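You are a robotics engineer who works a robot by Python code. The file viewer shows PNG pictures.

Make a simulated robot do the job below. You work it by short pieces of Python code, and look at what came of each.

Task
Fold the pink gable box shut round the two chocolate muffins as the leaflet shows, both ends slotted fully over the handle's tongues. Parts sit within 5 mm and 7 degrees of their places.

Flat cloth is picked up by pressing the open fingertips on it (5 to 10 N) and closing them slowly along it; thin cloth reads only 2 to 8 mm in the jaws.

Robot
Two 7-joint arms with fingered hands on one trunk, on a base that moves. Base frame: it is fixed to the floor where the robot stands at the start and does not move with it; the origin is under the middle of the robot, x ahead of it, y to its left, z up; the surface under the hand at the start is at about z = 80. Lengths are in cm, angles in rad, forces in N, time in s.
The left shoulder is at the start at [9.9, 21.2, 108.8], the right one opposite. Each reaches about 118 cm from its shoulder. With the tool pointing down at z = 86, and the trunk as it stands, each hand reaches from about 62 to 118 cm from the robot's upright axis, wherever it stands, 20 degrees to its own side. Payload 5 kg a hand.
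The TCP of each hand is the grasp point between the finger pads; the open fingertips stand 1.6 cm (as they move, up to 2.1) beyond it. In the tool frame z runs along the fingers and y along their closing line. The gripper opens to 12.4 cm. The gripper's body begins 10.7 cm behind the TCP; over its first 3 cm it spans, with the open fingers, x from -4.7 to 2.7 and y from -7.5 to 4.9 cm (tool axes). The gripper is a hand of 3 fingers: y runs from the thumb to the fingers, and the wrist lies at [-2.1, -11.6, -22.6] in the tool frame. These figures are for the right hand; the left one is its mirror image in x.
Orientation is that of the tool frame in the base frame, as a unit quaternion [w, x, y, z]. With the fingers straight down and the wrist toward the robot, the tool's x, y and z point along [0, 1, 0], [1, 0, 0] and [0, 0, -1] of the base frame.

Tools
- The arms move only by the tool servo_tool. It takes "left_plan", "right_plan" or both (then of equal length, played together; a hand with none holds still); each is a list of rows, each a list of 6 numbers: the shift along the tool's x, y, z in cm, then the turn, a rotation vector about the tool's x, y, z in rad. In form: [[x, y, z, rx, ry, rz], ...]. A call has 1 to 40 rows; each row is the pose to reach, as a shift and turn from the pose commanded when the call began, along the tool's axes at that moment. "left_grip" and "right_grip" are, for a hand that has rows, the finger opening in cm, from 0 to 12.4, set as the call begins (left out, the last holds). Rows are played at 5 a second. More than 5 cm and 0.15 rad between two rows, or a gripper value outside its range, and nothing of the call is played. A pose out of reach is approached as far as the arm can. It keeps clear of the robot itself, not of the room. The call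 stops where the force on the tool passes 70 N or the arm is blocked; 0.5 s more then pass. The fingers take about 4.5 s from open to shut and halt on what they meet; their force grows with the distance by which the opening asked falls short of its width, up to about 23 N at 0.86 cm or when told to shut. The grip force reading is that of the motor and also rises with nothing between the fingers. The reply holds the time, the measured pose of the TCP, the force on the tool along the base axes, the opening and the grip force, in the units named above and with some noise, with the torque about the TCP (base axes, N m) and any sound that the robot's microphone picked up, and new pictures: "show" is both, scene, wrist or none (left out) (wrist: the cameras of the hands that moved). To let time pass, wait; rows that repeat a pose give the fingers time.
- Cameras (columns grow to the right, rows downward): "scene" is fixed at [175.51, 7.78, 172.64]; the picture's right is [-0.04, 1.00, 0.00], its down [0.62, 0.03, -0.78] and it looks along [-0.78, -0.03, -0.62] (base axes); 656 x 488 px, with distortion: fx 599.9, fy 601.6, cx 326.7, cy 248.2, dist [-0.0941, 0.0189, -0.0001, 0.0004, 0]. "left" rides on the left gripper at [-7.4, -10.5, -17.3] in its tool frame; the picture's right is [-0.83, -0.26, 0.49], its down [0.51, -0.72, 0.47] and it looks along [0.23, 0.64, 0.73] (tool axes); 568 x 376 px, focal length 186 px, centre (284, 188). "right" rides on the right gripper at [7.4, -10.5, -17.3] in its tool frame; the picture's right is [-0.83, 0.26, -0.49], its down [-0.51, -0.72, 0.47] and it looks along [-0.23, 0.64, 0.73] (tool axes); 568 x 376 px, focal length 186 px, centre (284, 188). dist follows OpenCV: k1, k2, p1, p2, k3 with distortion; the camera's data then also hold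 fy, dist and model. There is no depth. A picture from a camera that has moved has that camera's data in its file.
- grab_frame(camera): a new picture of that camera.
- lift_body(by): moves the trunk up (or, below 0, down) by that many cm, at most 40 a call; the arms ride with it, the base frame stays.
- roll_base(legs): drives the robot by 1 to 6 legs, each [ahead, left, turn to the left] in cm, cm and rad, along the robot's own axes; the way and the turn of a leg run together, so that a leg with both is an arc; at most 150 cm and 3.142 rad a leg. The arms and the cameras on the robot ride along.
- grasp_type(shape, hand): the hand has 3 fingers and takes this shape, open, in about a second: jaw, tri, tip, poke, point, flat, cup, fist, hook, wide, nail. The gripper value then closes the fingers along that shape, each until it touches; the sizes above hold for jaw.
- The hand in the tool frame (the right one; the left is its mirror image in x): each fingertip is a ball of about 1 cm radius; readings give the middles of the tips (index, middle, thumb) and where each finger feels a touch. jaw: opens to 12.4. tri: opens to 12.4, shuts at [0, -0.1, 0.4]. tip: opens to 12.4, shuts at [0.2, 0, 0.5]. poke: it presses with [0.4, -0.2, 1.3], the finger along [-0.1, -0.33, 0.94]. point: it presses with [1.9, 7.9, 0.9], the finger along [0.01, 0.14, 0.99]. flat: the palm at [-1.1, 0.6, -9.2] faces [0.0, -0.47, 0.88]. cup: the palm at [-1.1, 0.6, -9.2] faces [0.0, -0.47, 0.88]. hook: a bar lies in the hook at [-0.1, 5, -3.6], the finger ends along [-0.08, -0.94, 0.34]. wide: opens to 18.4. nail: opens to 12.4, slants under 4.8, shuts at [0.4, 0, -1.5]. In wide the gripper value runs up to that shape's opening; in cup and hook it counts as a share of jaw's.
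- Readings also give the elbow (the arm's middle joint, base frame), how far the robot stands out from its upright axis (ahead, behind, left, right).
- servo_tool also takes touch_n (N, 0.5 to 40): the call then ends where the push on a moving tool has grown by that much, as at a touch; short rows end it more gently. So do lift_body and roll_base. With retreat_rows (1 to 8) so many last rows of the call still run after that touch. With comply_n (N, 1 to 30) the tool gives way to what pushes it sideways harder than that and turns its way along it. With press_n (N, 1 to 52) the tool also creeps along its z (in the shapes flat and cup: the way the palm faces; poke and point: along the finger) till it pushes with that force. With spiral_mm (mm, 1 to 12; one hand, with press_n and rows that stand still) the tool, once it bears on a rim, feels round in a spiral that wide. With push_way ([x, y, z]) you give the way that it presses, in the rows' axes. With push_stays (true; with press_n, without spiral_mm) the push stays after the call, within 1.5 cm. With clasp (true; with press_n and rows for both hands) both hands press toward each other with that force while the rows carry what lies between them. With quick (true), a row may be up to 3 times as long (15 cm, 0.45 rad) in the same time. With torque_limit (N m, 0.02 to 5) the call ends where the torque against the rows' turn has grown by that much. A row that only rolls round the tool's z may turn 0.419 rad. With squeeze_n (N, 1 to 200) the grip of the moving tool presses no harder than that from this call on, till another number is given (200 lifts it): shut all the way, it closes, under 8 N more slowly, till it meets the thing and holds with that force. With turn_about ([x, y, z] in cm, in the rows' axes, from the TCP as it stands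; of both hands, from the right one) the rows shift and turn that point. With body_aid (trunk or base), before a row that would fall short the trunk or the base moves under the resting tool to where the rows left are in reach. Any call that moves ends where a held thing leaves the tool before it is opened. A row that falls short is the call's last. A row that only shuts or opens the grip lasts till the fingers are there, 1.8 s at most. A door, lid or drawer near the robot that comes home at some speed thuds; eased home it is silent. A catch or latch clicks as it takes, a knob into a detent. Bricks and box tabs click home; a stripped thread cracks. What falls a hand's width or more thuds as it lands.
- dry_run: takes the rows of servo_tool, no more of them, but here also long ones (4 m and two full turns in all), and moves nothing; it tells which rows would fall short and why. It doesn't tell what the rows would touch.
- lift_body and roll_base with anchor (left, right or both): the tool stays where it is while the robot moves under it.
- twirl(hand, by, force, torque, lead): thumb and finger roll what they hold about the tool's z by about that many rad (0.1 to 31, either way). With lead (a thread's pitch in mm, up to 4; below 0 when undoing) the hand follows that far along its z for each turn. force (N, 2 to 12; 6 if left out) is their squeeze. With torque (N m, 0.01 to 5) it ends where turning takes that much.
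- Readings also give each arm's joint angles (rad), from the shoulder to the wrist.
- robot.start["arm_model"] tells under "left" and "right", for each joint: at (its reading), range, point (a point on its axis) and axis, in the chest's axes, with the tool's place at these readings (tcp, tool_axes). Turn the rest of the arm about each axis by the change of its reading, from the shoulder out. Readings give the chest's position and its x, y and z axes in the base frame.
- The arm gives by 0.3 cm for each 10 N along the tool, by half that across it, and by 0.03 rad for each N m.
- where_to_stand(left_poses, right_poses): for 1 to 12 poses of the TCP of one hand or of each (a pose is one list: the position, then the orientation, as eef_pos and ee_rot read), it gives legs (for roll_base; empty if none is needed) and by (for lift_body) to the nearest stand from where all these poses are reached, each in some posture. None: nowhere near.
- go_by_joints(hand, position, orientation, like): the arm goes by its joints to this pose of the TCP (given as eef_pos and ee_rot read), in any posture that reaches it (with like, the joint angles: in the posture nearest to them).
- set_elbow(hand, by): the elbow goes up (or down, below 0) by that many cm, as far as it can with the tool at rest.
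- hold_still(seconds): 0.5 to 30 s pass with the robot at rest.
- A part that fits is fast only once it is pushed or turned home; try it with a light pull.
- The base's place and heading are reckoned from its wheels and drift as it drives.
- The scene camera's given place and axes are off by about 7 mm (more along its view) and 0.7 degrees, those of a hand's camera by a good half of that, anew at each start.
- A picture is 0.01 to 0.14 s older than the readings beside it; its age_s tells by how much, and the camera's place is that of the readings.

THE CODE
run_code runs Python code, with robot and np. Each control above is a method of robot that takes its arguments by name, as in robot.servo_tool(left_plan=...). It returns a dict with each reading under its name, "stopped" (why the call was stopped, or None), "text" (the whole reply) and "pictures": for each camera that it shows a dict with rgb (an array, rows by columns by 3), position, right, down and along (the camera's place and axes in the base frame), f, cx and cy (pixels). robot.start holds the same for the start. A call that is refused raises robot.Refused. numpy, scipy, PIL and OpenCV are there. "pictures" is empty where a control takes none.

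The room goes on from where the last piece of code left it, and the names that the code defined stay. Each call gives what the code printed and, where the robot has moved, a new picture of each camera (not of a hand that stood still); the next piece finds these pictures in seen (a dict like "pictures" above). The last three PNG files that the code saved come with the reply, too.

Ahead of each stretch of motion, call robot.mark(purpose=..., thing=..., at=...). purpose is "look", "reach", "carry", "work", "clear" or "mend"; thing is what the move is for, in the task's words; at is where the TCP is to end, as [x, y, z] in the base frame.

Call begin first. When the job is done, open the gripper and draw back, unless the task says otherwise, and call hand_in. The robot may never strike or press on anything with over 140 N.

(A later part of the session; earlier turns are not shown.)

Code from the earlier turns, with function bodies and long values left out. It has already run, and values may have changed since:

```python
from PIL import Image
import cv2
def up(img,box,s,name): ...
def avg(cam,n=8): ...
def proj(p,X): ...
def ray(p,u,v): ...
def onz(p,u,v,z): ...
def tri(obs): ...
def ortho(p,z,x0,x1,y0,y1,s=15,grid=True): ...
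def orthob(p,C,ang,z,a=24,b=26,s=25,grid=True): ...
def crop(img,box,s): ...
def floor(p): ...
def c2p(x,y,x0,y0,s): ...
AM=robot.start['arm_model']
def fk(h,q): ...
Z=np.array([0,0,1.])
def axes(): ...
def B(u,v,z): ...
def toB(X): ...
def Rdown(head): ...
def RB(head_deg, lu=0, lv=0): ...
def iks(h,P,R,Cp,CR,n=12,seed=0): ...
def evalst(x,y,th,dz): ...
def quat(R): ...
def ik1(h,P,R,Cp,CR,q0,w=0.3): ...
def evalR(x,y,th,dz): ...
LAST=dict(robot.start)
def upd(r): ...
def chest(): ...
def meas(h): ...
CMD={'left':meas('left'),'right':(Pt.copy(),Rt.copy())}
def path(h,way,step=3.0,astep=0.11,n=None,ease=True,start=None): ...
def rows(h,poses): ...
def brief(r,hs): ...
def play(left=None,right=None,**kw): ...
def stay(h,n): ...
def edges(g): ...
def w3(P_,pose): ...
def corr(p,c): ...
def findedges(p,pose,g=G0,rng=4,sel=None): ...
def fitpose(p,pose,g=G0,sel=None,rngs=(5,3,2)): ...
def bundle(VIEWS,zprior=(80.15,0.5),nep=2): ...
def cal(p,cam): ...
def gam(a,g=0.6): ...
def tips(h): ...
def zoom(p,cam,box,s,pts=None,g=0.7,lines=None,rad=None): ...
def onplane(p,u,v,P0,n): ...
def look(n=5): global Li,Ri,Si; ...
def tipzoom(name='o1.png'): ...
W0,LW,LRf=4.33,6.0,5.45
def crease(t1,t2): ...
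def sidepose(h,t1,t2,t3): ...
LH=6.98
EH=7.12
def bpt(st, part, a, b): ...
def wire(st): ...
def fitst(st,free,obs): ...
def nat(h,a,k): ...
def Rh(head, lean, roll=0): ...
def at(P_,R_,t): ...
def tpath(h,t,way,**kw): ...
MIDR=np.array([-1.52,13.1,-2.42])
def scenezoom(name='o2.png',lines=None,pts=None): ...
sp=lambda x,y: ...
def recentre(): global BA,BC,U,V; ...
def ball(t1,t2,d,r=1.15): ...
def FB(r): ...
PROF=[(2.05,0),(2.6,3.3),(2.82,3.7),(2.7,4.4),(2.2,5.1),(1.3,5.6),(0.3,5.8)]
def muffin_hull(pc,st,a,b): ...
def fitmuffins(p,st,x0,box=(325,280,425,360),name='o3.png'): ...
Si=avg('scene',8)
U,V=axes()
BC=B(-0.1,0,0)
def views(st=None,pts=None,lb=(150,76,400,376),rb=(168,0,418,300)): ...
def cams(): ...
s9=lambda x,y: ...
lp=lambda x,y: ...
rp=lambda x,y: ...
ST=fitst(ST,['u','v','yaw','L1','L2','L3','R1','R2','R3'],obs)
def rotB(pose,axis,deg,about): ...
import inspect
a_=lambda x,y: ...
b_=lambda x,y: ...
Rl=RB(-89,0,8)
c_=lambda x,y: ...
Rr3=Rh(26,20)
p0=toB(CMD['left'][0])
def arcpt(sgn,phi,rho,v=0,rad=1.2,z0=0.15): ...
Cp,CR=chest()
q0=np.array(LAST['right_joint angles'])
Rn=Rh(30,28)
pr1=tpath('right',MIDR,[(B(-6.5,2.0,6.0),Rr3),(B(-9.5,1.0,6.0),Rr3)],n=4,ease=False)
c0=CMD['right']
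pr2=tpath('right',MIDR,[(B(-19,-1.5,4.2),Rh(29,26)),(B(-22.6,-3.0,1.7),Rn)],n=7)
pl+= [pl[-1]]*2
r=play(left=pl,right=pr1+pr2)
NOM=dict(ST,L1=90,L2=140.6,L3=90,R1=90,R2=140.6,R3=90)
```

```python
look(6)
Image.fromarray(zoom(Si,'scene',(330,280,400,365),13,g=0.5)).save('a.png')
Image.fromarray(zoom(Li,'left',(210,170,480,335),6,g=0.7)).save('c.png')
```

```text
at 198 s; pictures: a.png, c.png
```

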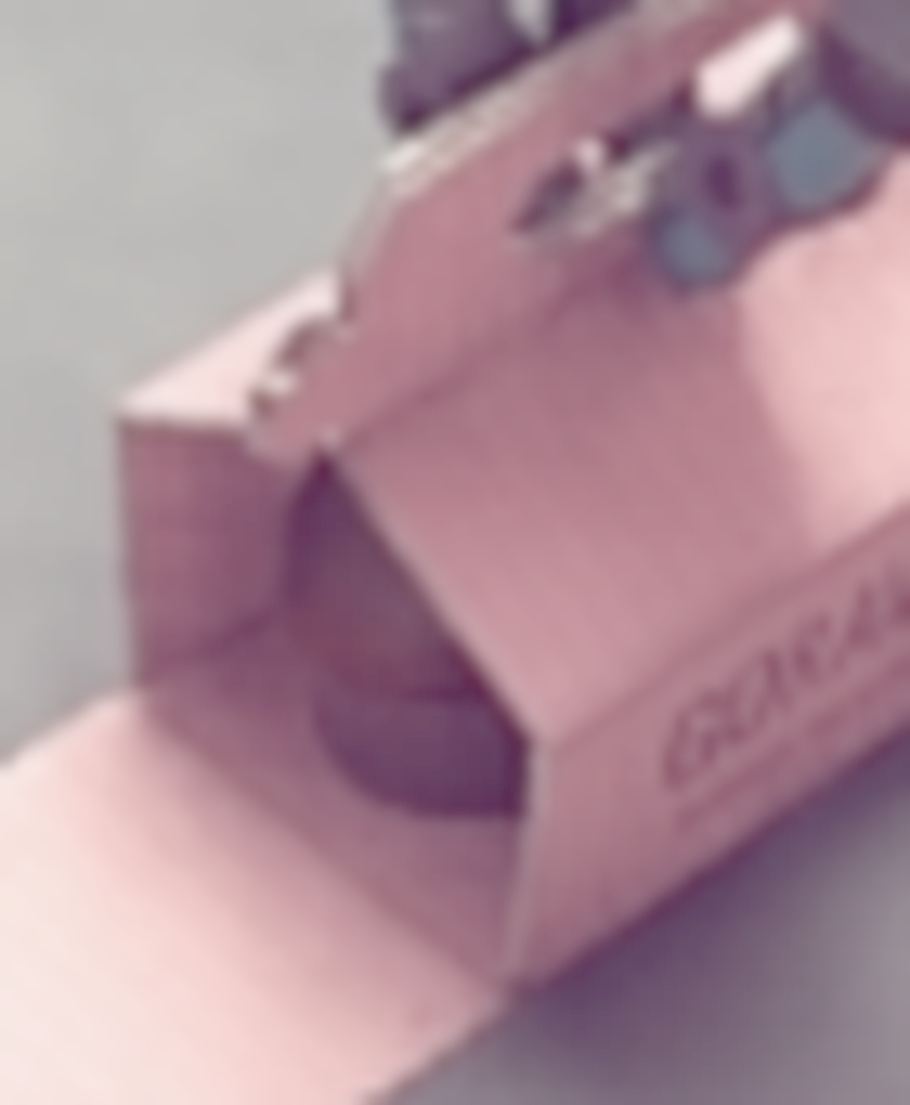

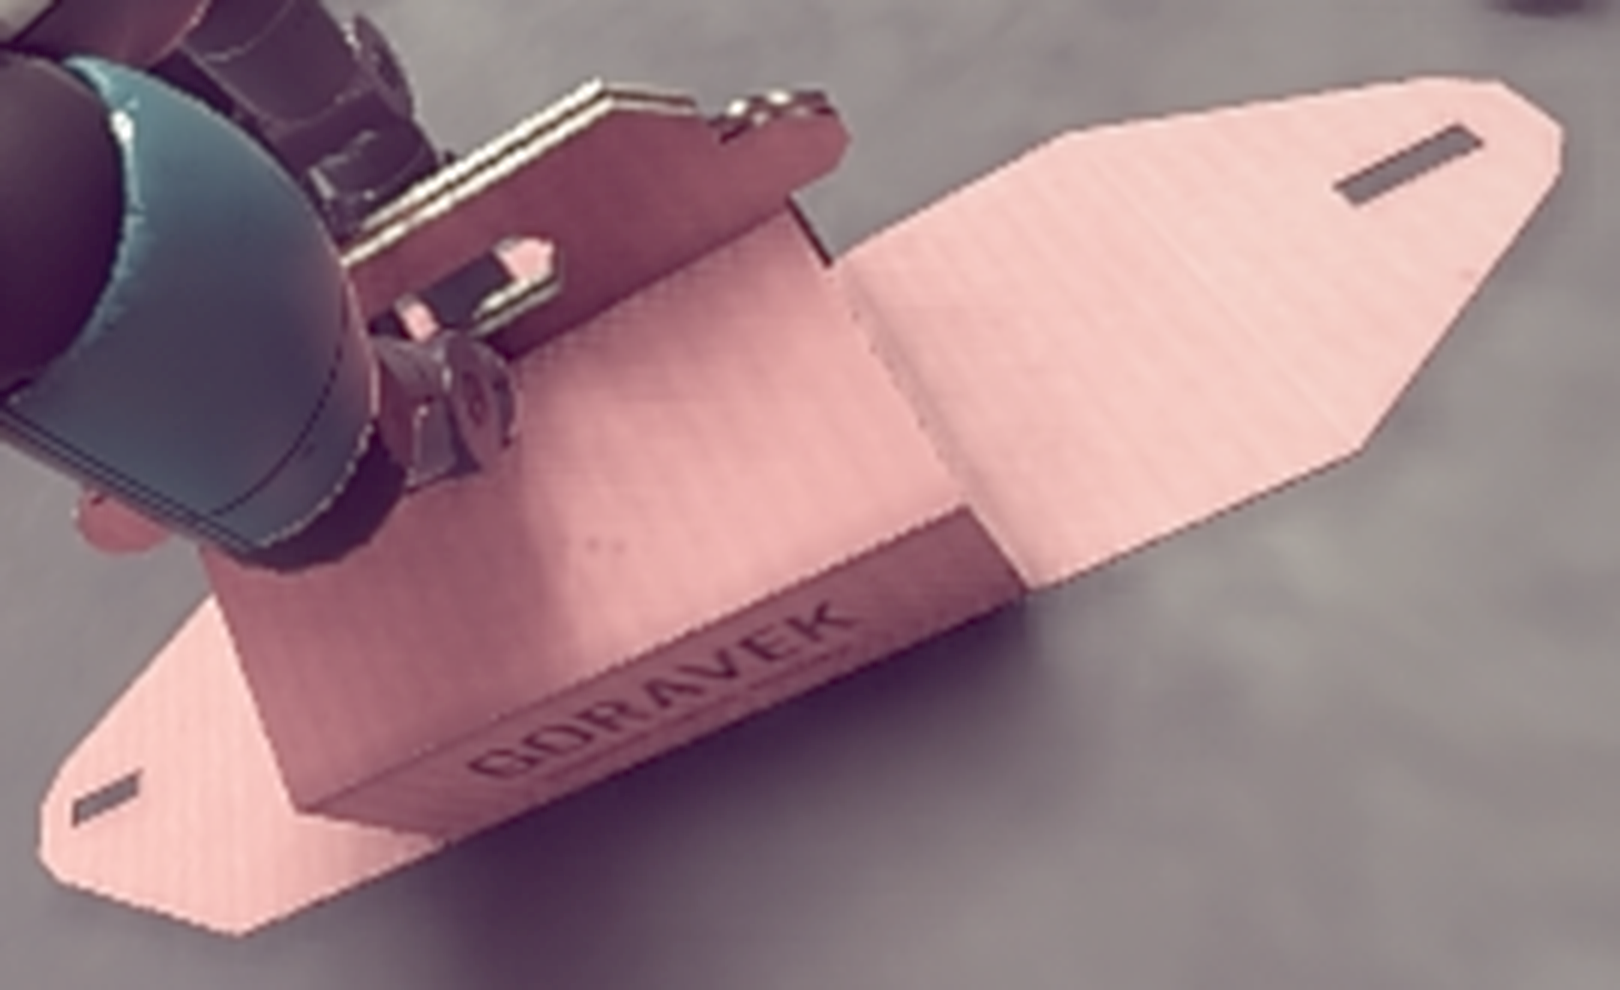

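```python
S_,L_,R_=cal(Si,'scene'),cal(Li,'left'),cal(Ri,'right')
a_=lambda x,y:c2p(x,y,330,280,13); c_=lambda x,y:c2p(x,y,210,170,6)
obs=[(S_,('EF',-4.43,6.2),sp(207,729)),(S_,('EF',4.43,6.2),sp(369,870)),(S_,('EF',0,10.62),sp(193,860)),(S_,('EN',0,10.62),sp(841,418)),
(S_,('R1',LH,0),a_(138,688)),(S_,('R1',LH,LW),a_(120,415)),(S_,('L2',LH,LRf),a_(335,455)),(S_,('L1',LH,LW),a_(538,748)),(S_,('L1',LH,0),a_(515,985)),(S_,('L3',5.65,4.5),a_(400,178)),
(L_,('EN',0,10.62),c_(1409,164)),(L_,('EN',4.43,6.2),c_(1358,452)),(L_,('EN',-4.43,6.2),c_(1062,134)),(L_,('EF',0,10.62),c_(106,799)),(L_,('EF',4.43,6.2),c_(240,936)),
(L_,('L1',-LH,0),c_(1028,590)),(L_,('L1',-LH,LW),c_(968,505)),(L_,('L1',LH,LW),c_(298,808)),(L_,('L2',-LH,LRf),c_(790,212)),(L_,('L3',-5.65,4.5),c_(604,100)),(L_,('R3',-5.65,4.5),c_(596,84)),(L_,('L3',-8.55,1.3),c_(843,152))]
st=fitst(NOM,['u','v','yaw','L1','L2','L3','R1','R2','R3'],obs)
for k in [('L2',0,LRf),('R2',0,LRf),('L3',0,4.5),('R3',0,4.5)]: print(k,toB(bpt(st,*k)))
im=zoom(Si,'scene',(330,280,400,365),13,g=0.5,lines=wire(st))
for (u,v),c in [((3.5,0),(0,255,0)),((3.5,-0.5),(255,255,0))]:
    h=((muffin_hull(S_,st,u,v)-(330,280)+0.5)*13).astype(np.int32); cv2.polylines(im,[h],True,c,1)
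Image.fromarray(im).save('a.png')
```

```text
{'u': 0.07, 'v': -0.07, 'z': 0.0, 'yaw': 0.24, 'roll': 0.0, 'pitch': 0.0, 'L1': 85.76, 'L2': 150.2, 'L3': 93.72, 'R1': 85.25, 'R2': 144.03, 'R3': 92.21, 'EF': 0.0, 'EN': 0.0} res [-0.5  0.7 -0.7  0.3 -0.3  0.5 -0.3  0.6 -0.4  0.8 -0.1  0.2  0.2  0.3
  0.7  0.4 -0.6  1.3 -0.1  1.1 -0.5  0.9 -0.3  0.1  1.3  0.2  0.9 -0.3
  0.1 -0.6  0.1 -0.4 -0.2  0.2 -0.7  0.9 -0.   0.6  1.   0.3  0.  -0.
  0.2 -4. ]
('L2', 0, 5.45) [ 0.07333739 -0.02367007  8.84170867]
('R2', 0, 5.45) [ 0.07529611 -0.48390606  9.33084287]
('L3', 0, 4.5) [ 0.07457997 -0.31563723 13.33222687]
('R3', 0, 4.5) [ 0.07455827 -0.31053947 13.82750201]
at 198 s; pictures: a.png
```

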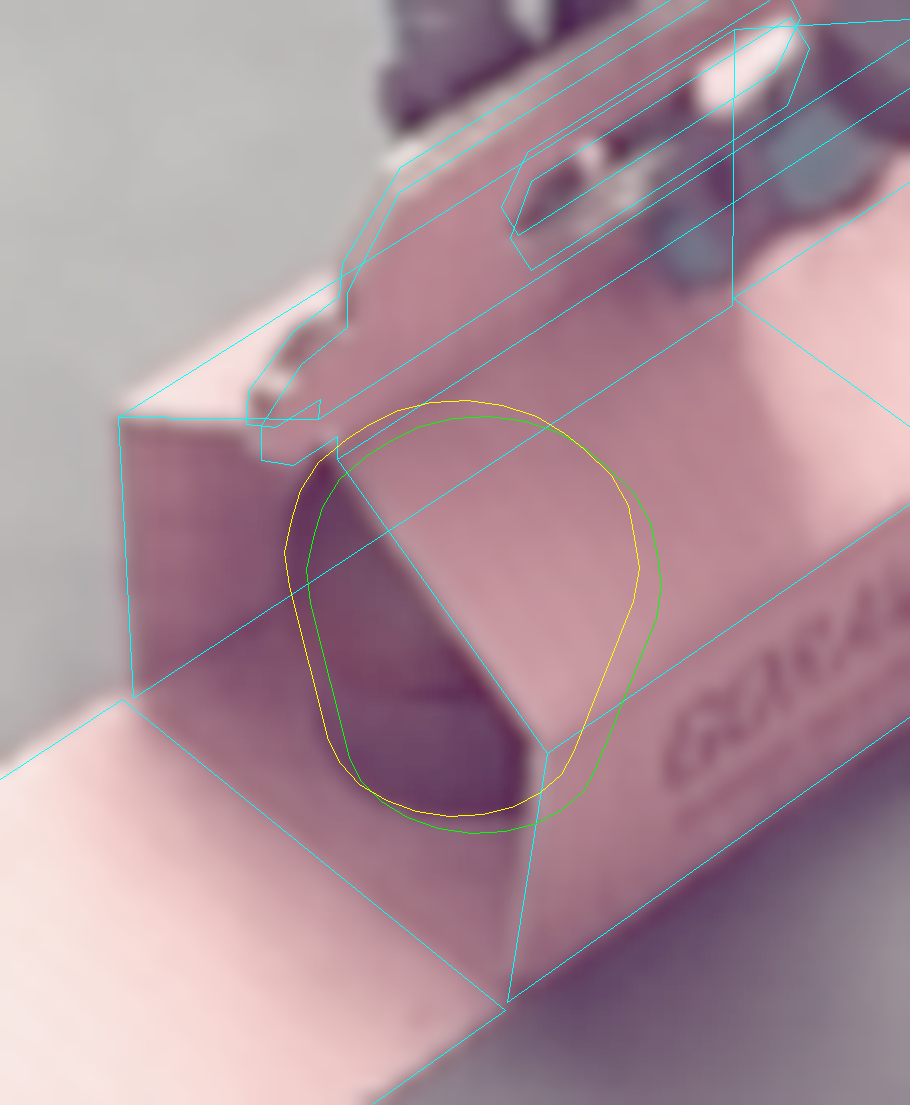

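```python
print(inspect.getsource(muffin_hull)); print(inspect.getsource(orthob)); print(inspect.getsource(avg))
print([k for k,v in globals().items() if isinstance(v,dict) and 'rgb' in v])
Si=avg('scene',16); S_=cal(Si,'scene')
def plan(pc,z,u0,u1,v0,v1,s,g=0.5):
    uu,vv=np.meshgrid(np.arange(u0,u1,1/s),np.arange(v1,v0,-1/s))
    X=BC+uu[...,None]*U+vv[...,None]*V+z*Z
    px=proj(pc,X.reshape(-1,3)).reshape(uu.shape+(2,)).astype(np.float32)
    return np.ascontiguousarray(gam(cv2.remap(np.asarray(pc['rgb']).astype(np.uint8),px[...,0],px[...,1],cv2.INTER_CUBIC),g))
im=plan(S_,0.25,-2,22,-7,7,55,0.6)
for u in range(-2,22,1): cv2.line(im,(int((u+2)*55),0),(int((u+2)*55),12),(0,255,0),1)
for v in (-4.43,0,4.43): cv2.line(im,(0,int((7-v)*55)),(im.shape[1],int((7-v)*55)),(0,255,255),1)
cv2.circle(im,(int(5.5*55),7*55),int(2.1*55),(0,255,0),1)
Image.fromarray(im).save('a.png')
```

```text
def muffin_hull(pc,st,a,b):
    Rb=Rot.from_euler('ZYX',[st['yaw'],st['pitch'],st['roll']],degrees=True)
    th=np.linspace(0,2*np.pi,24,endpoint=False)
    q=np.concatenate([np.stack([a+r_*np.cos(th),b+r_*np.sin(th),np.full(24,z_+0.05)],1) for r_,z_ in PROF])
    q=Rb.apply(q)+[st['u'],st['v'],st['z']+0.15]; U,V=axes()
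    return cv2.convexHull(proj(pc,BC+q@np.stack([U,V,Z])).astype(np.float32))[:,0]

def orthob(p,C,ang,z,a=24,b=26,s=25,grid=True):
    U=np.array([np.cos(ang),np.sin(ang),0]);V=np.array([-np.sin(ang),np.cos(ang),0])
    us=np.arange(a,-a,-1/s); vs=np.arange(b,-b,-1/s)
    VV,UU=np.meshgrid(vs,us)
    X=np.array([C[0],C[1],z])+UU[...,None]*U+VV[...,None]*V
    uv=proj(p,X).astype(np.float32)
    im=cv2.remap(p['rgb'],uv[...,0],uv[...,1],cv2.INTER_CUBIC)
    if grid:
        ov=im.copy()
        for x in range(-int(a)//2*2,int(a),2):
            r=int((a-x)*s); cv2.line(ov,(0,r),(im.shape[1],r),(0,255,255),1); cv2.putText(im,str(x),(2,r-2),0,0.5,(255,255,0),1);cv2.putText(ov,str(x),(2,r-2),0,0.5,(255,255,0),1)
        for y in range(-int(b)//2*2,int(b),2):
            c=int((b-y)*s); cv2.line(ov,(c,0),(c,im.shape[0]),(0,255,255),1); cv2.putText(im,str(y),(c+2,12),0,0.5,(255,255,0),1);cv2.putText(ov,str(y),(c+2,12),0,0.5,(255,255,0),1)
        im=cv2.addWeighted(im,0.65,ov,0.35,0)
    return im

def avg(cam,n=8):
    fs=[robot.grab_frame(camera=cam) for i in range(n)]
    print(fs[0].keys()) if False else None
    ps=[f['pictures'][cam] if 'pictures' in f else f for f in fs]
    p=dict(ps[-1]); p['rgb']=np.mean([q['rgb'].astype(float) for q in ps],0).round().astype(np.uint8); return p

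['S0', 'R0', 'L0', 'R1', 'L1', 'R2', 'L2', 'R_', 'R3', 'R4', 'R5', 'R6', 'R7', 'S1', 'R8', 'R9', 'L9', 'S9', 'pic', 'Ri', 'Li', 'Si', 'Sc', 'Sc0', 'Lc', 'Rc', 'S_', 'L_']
at 198 s; pictures: a.png
```

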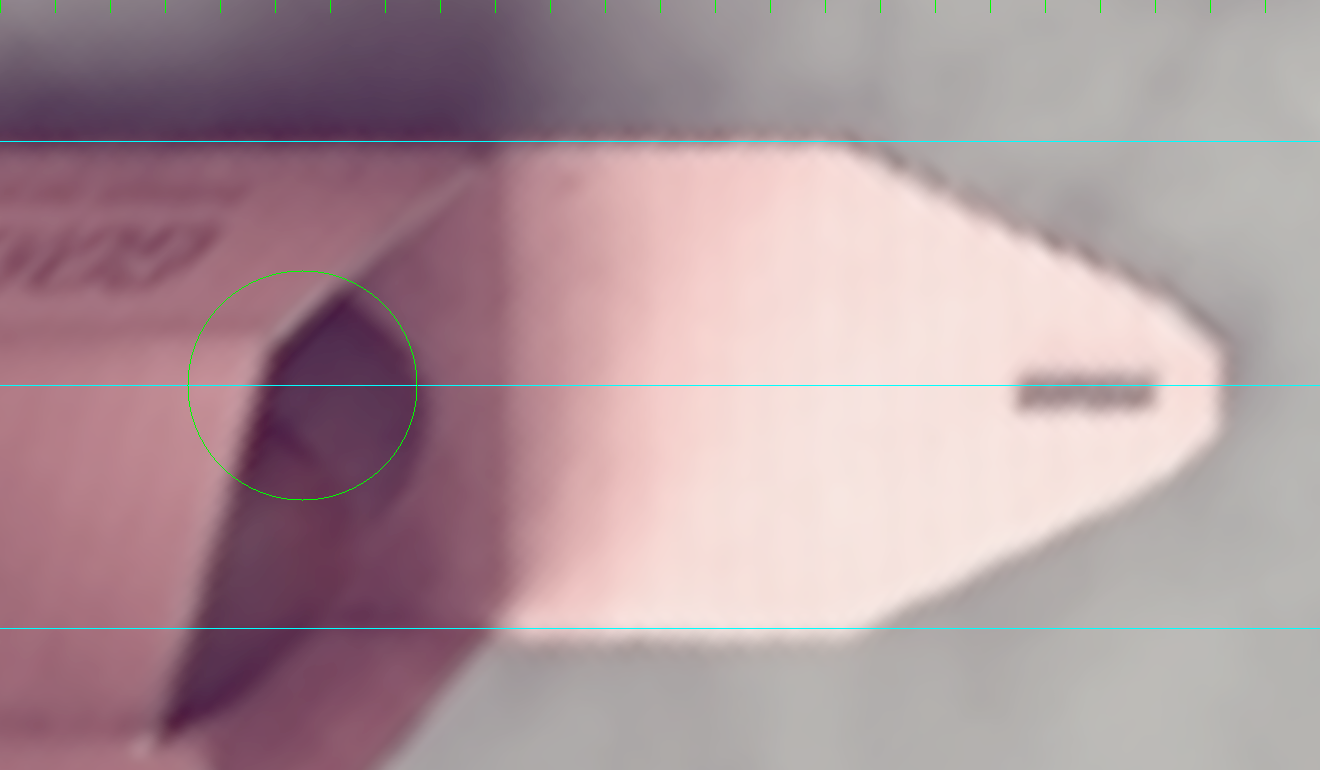

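```python
print(PROF,W0)
def vm(a):
    t=np.radians(a-90); return min(W0-0.1/np.cos(t)-(z+0.05)*np.tan(t)-r for r,z in PROF)
for a in (104,106,107,108,109,110,112,113): print(a,round(vm(a),2))
for z in (9.4,9.6,9.8):
  for a in (106,108):
    t=np.radians(a); s=(z-0.15-LW*np.sin(t))/LRf; b=180-np.degrees(np.arcsin(s)); v=-(W0+LW*np.cos(t)+LRf*np.cos(np.radians(b)))
    c=np.hypot(W0-v-0.3,z-0.15); bl=180-np.degrees(np.arccos((LW**2+LRf**2-c*c)/(2*LW*LRf)))
    print(z,a,'roof',round(b,1),'apex mid v',round(v+0.15,2),'left bend',round(bl,1))
```

```text
[(2.05, 0), (2.6, 3.3), (2.82, 3.7), (2.7, 4.4), (2.2, 5.1), (1.3, 5.6), (0.3, 5.8)] 4.33
104 0.42
106 0.25
107 0.16
108 0.08
109 -0.01
110 -0.1
112 -0.28
113 -0.37
9.4 106 roof 140.3 apex mid v 1.67 left bend 66.4
9.4 108 roof 139.4 apex mid v 1.81 left bend 67.1
9.6 106 roof 137.5 apex mid v 1.49 left bend 61.9
9.6 108 roof 136.6 apex mid v 1.63 left bend 62.6
9.8 106 roof 134.6 apex mid v 1.3 left bend 56.9
9.8 108 roof 133.6 apex mid v 1.44 left bend 57.7
at 198 s; pictures: none, as the robot has not moved
```

```python
ST.update(st); recentre()
pl=path('left',[(B(-0.3,1.8,10.3),Rl)],n=6)
robot.mark(purpose='mend',thing='chocolate muffins',at=[float(a) for a in pl[-1][0]])
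r=play(left=pl); FB(r)
ex=dict(ST,R1=108,R2=135,R3=90,L1=75,L2=137,L3=90)
look(6); views(ex)
S_=cal(Si,'scene')
im=zoom(Si,'scene',(330,280,400,365),13,g=0.5,lines=wire(ex))
h=((muffin_hull(S_,ex,3.5,0)-(330,280)+0.5)*13).astype(np.int32); cv2.polylines(im,[h],True,(0,255,0),1)
Image.fromarray(im).save('a.png')
```

```text
box [85.13 14.25 79.93] -0.805
t 199.4 stopped None
  left B [-0.16  1.61 10.41] pos [86.18 15.48 90.34] err [-0.04 -0.23  0.11] 0.007 F [-0.9, -1.1, 4.0] gap 0.49 gf 20.0 [[-0.92, 0.94, 0.49], [1.59, 1.05, 0.38], [0.01, -0.9, 0.17]]
  > left_touch: [[-0.98, 0.35, 0.29], [1.92, 0.45, 0.89], [0.08, -0.16, 0.33]]
  > left joints allow a turn about the tool's z of: [5.236, -0.698]
left F box [ 0.17 -1.41  4.  ]
right F box [ 0.35 -0.06 -0.5 ]
at 200 s; pictures: scene, left, o1.png, o2.png, a.png
```

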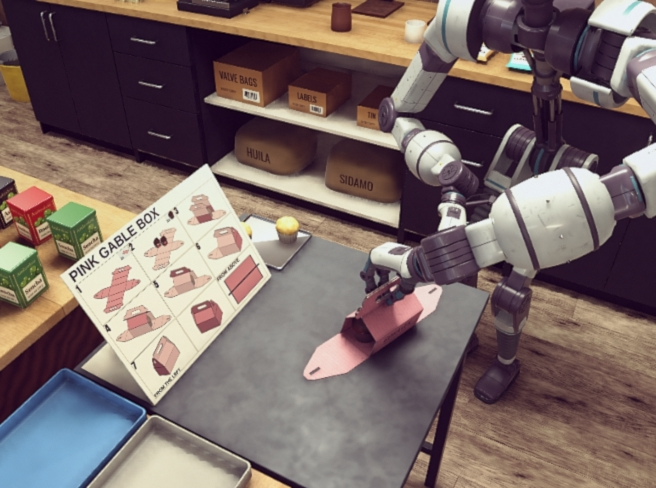

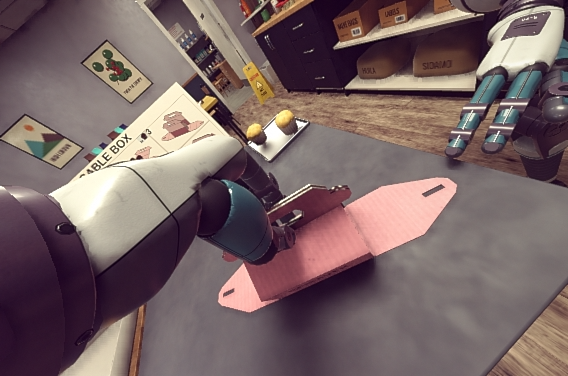

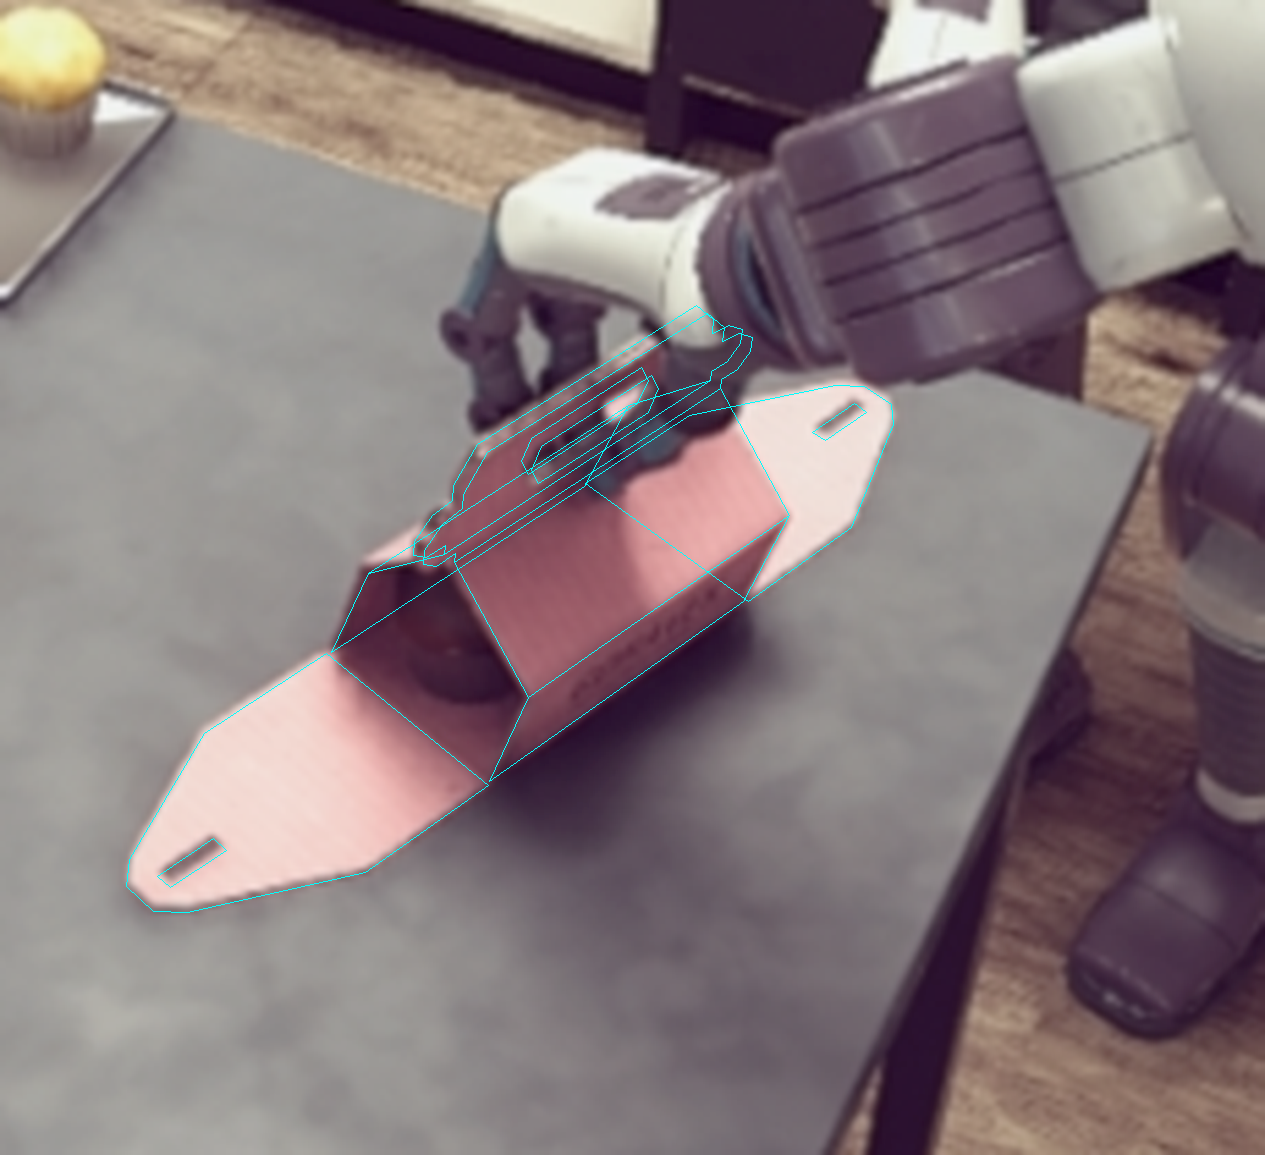

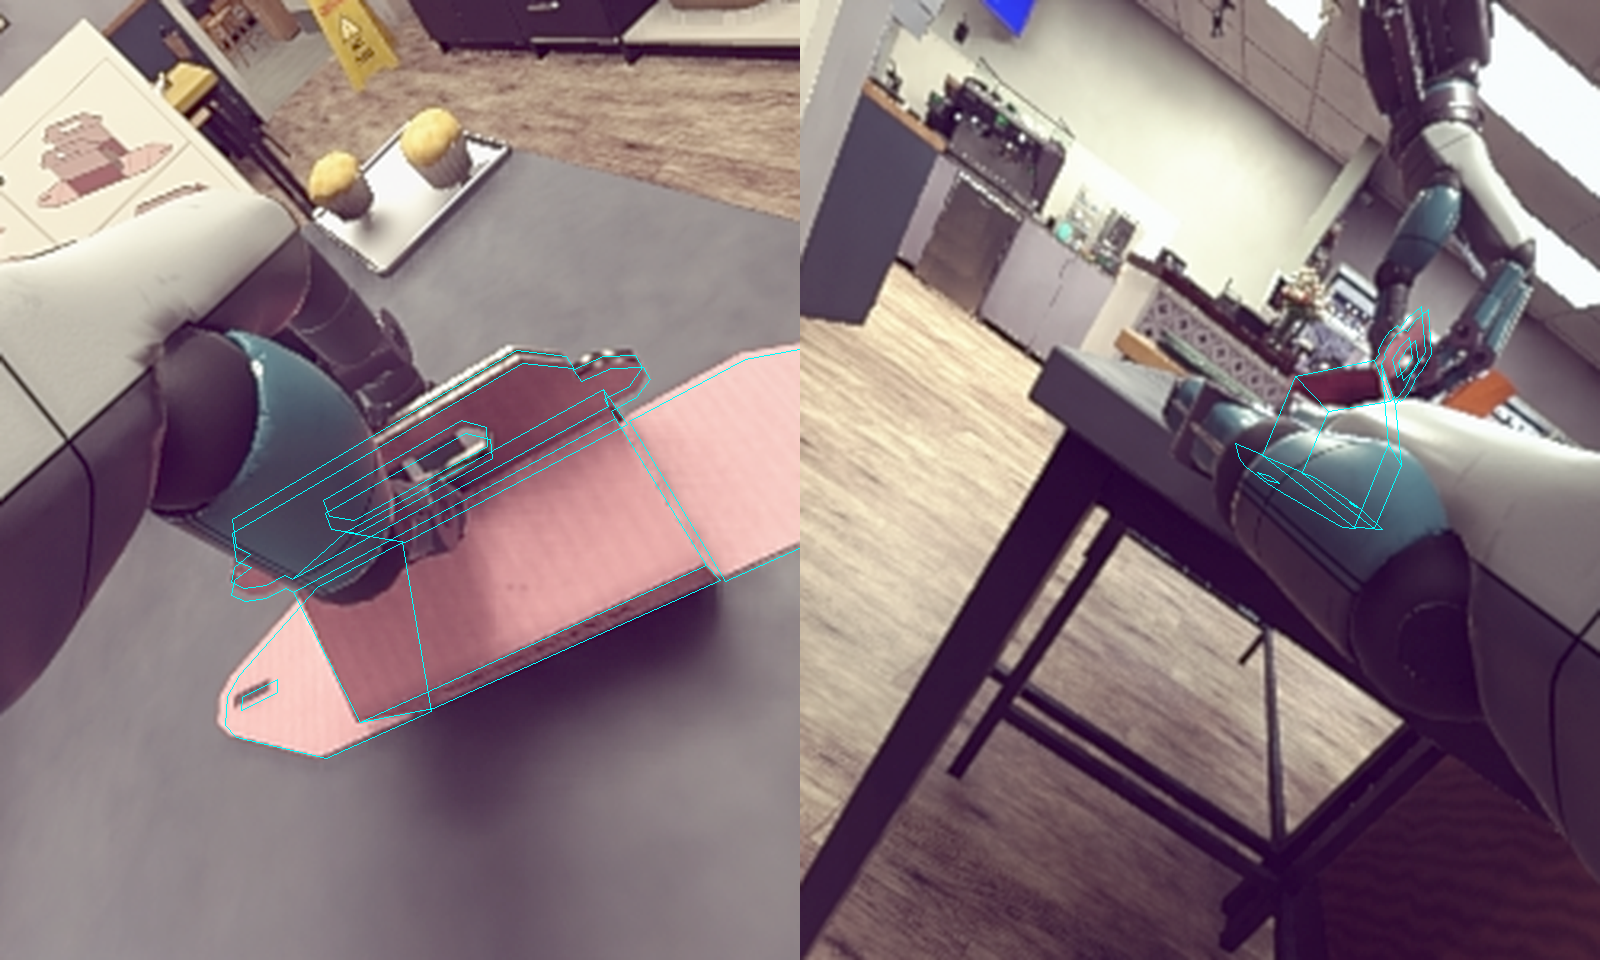

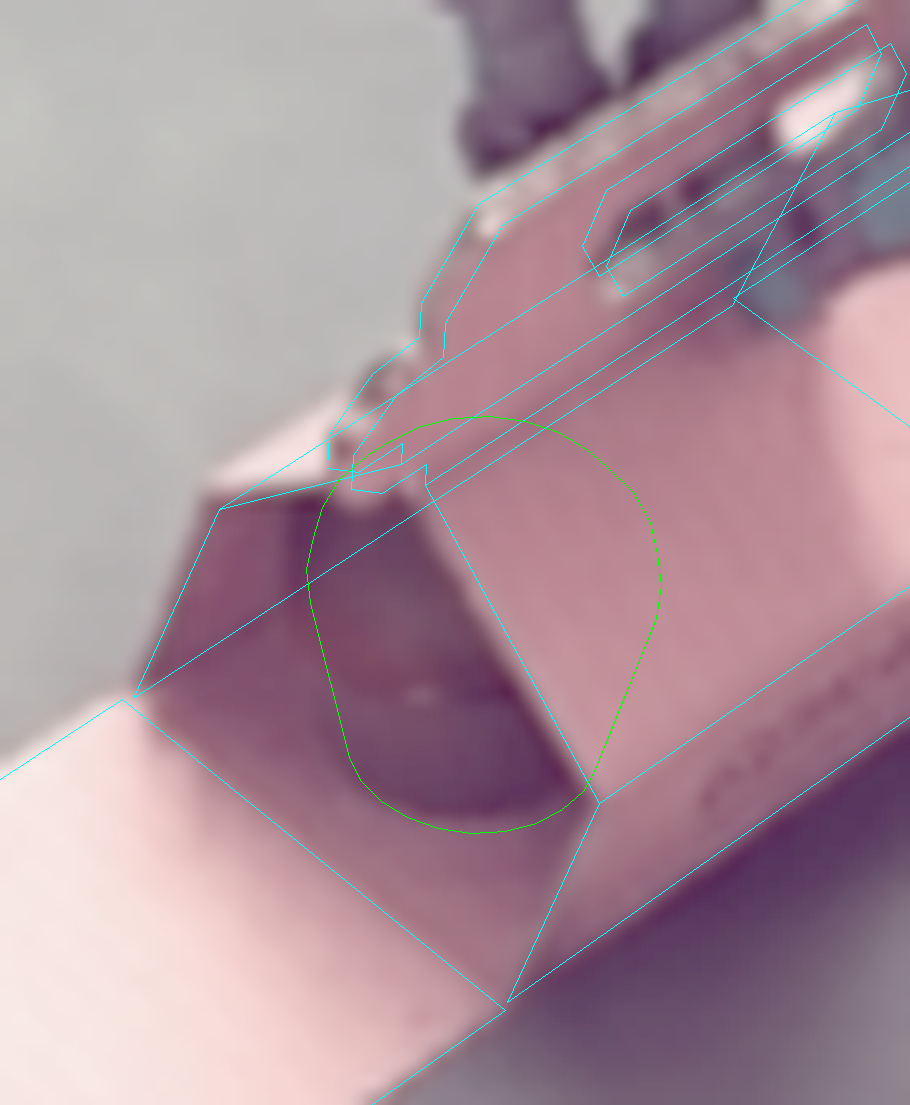

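```python
pl=path('left',[(B(-0.3,2.35,10.3),Rl)],n=3)
robot.mark(purpose='mend',thing='chocolate muffins',at=[float(a) for a in pl[-1][0]])
r=play(left=pl); FB(r)
ex=dict(ST,R1=110,R2=135,R3=90,L1=71,L2=135,L3=90)
Si=avg('scene',12)
S_=cal(Si,'scene')
im=zoom(Si,'scene',(330,280,400,365),13,g=0.5,lines=wire(ex))
h=((muffin_hull(S_,ex,3.5,0)-(330,280)+0.5)*13).astype(np.int32); cv2.polylines(im,[h],True,(0,255,0),1)
Image.fromarray(im).save('a.png')
def planpic():
    im=plan(S_,0.25,-2,22,-7,7,55,0.6)
    for v in (-4.43,0,4.43): cv2.line(im,(0,int((7-v)*55)),(im.shape[1],int((7-v)*55)),(0,255,255),1)
    cv2.circle(im,(int(5.5*55),7*55),int(2.1*55),(0,255,0),1)
    Image.fromarray(im).save('b.png')
planpic()
```

```text
t 200.4 stopped None
  left B [-0.07  2.1  10.47] pos [86.6  15.75 90.4 ] err [-0.02 -0.34  0.17] 0.007 F [-1.3, -1.9, 4.2] gap 0.49 gf 20.2 [[-0.92, 0.94, 0.49], [1.59, 1.05, 0.38], [0.01, -0.9, 0.17]]
  > left_touch: [[-0.92, 0.3, 0.34], [1.89, 0.39, 0.75], [-0.03, -0.13, 0.21]]
  > left joints allow a turn about the tool's z of: [5.236, -0.698]
left F box [ 0.47 -2.25  4.2 ]
right F box [-0.26 -1.    0.1 ]
at 200 s; pictures: scene, left, a.png, b.png
```

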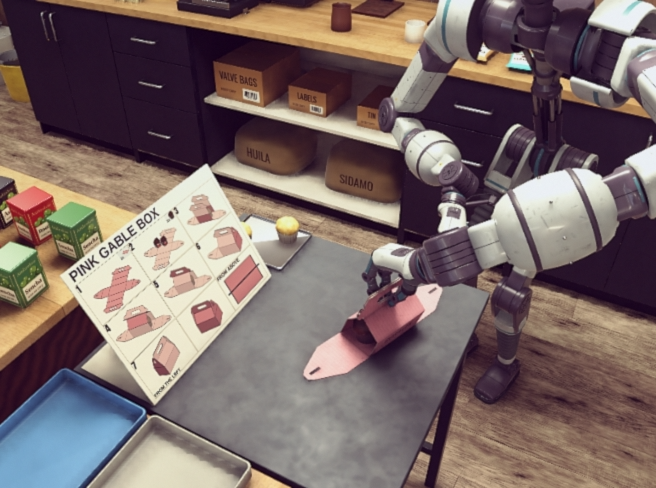

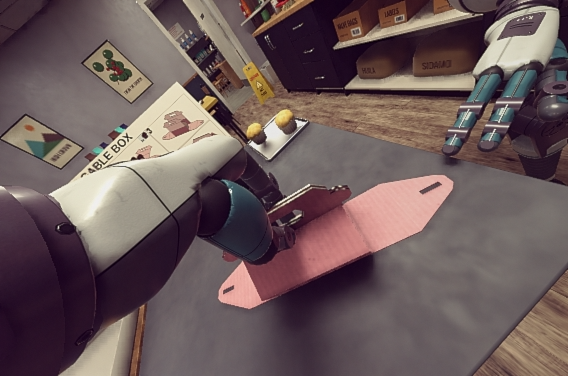

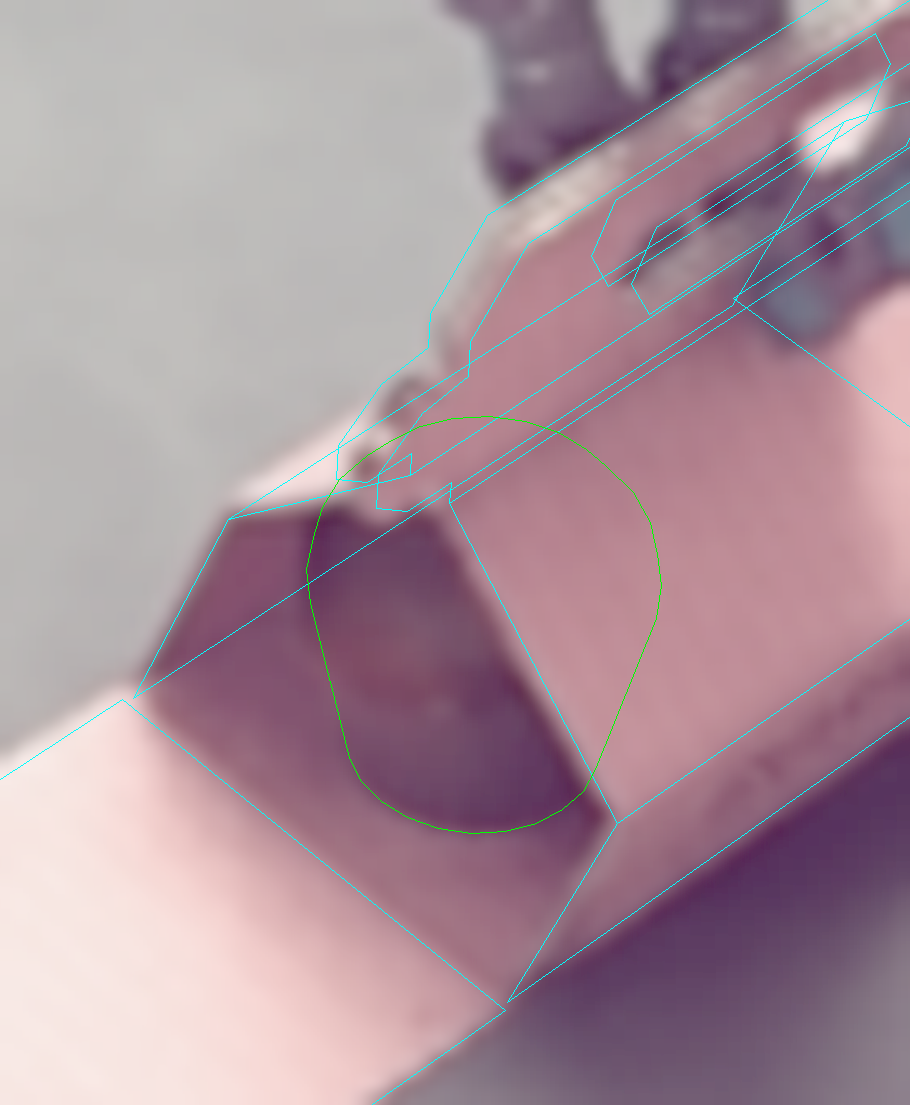

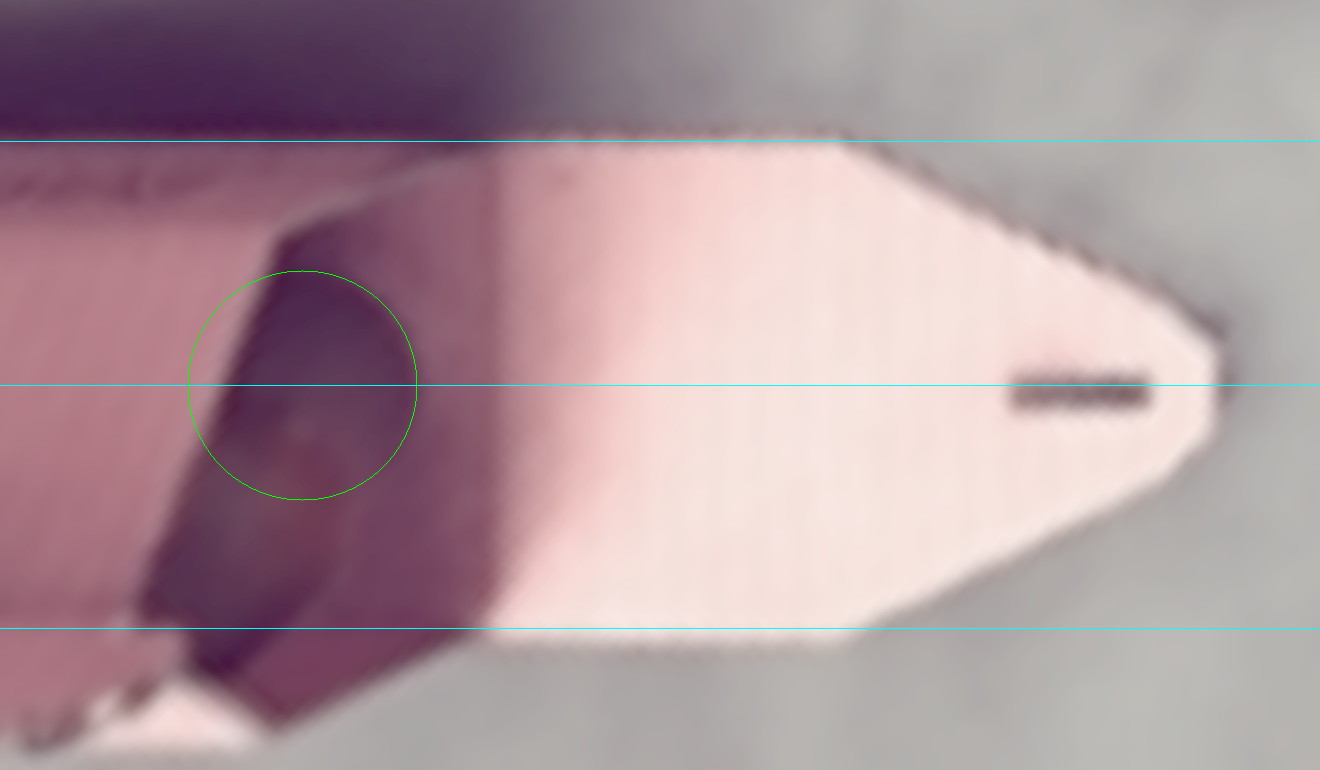

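```python
pl=path('left',[(B(-0.25,0.4,10.8),Rl),(B(-0.2,0.2,11.8),Rl),(B(-0.2,-1.3,14.7),Rl)],n=11)
robot.mark(purpose='carry',thing='pink gable box',at=[float(a) for a in pl[-1][0]])
r=play(left=pl); FB(r)
ex=dict(ST,v=-1.5,z=3.2,R1=101,R2=125,R3=90,L1=101,L2=125,L3=90)
look(4); views(ex,lb=(200,60,520,360))
```

```text
t 203.1 stopped None
  left B [ 0.09 -1.24 14.83] pos [84.3  13.33 94.76] err [ 0.24 -0.16  0.13] 0.006 F [0.0, -0.1, -1.2] gap 0.46 gf 19.9 [[-0.92, 0.94, 0.49], [1.59, 1.05, 0.38], [0.01, -0.9, 0.17]]
  > left_touch: [[-0.92, 0.25, 0.27], [1.6, 0.28, 0.29], [0.03, -0.09, 0.28]]
  > left joints allow a turn about the tool's z of: [5.411, -0.698]
left F box [ 0.07 -0.07 -1.2 ]
right F box [-0.63 -0.22  0.2 ]
at 203 s; pictures: scene, left, o1.png, o2.png
```

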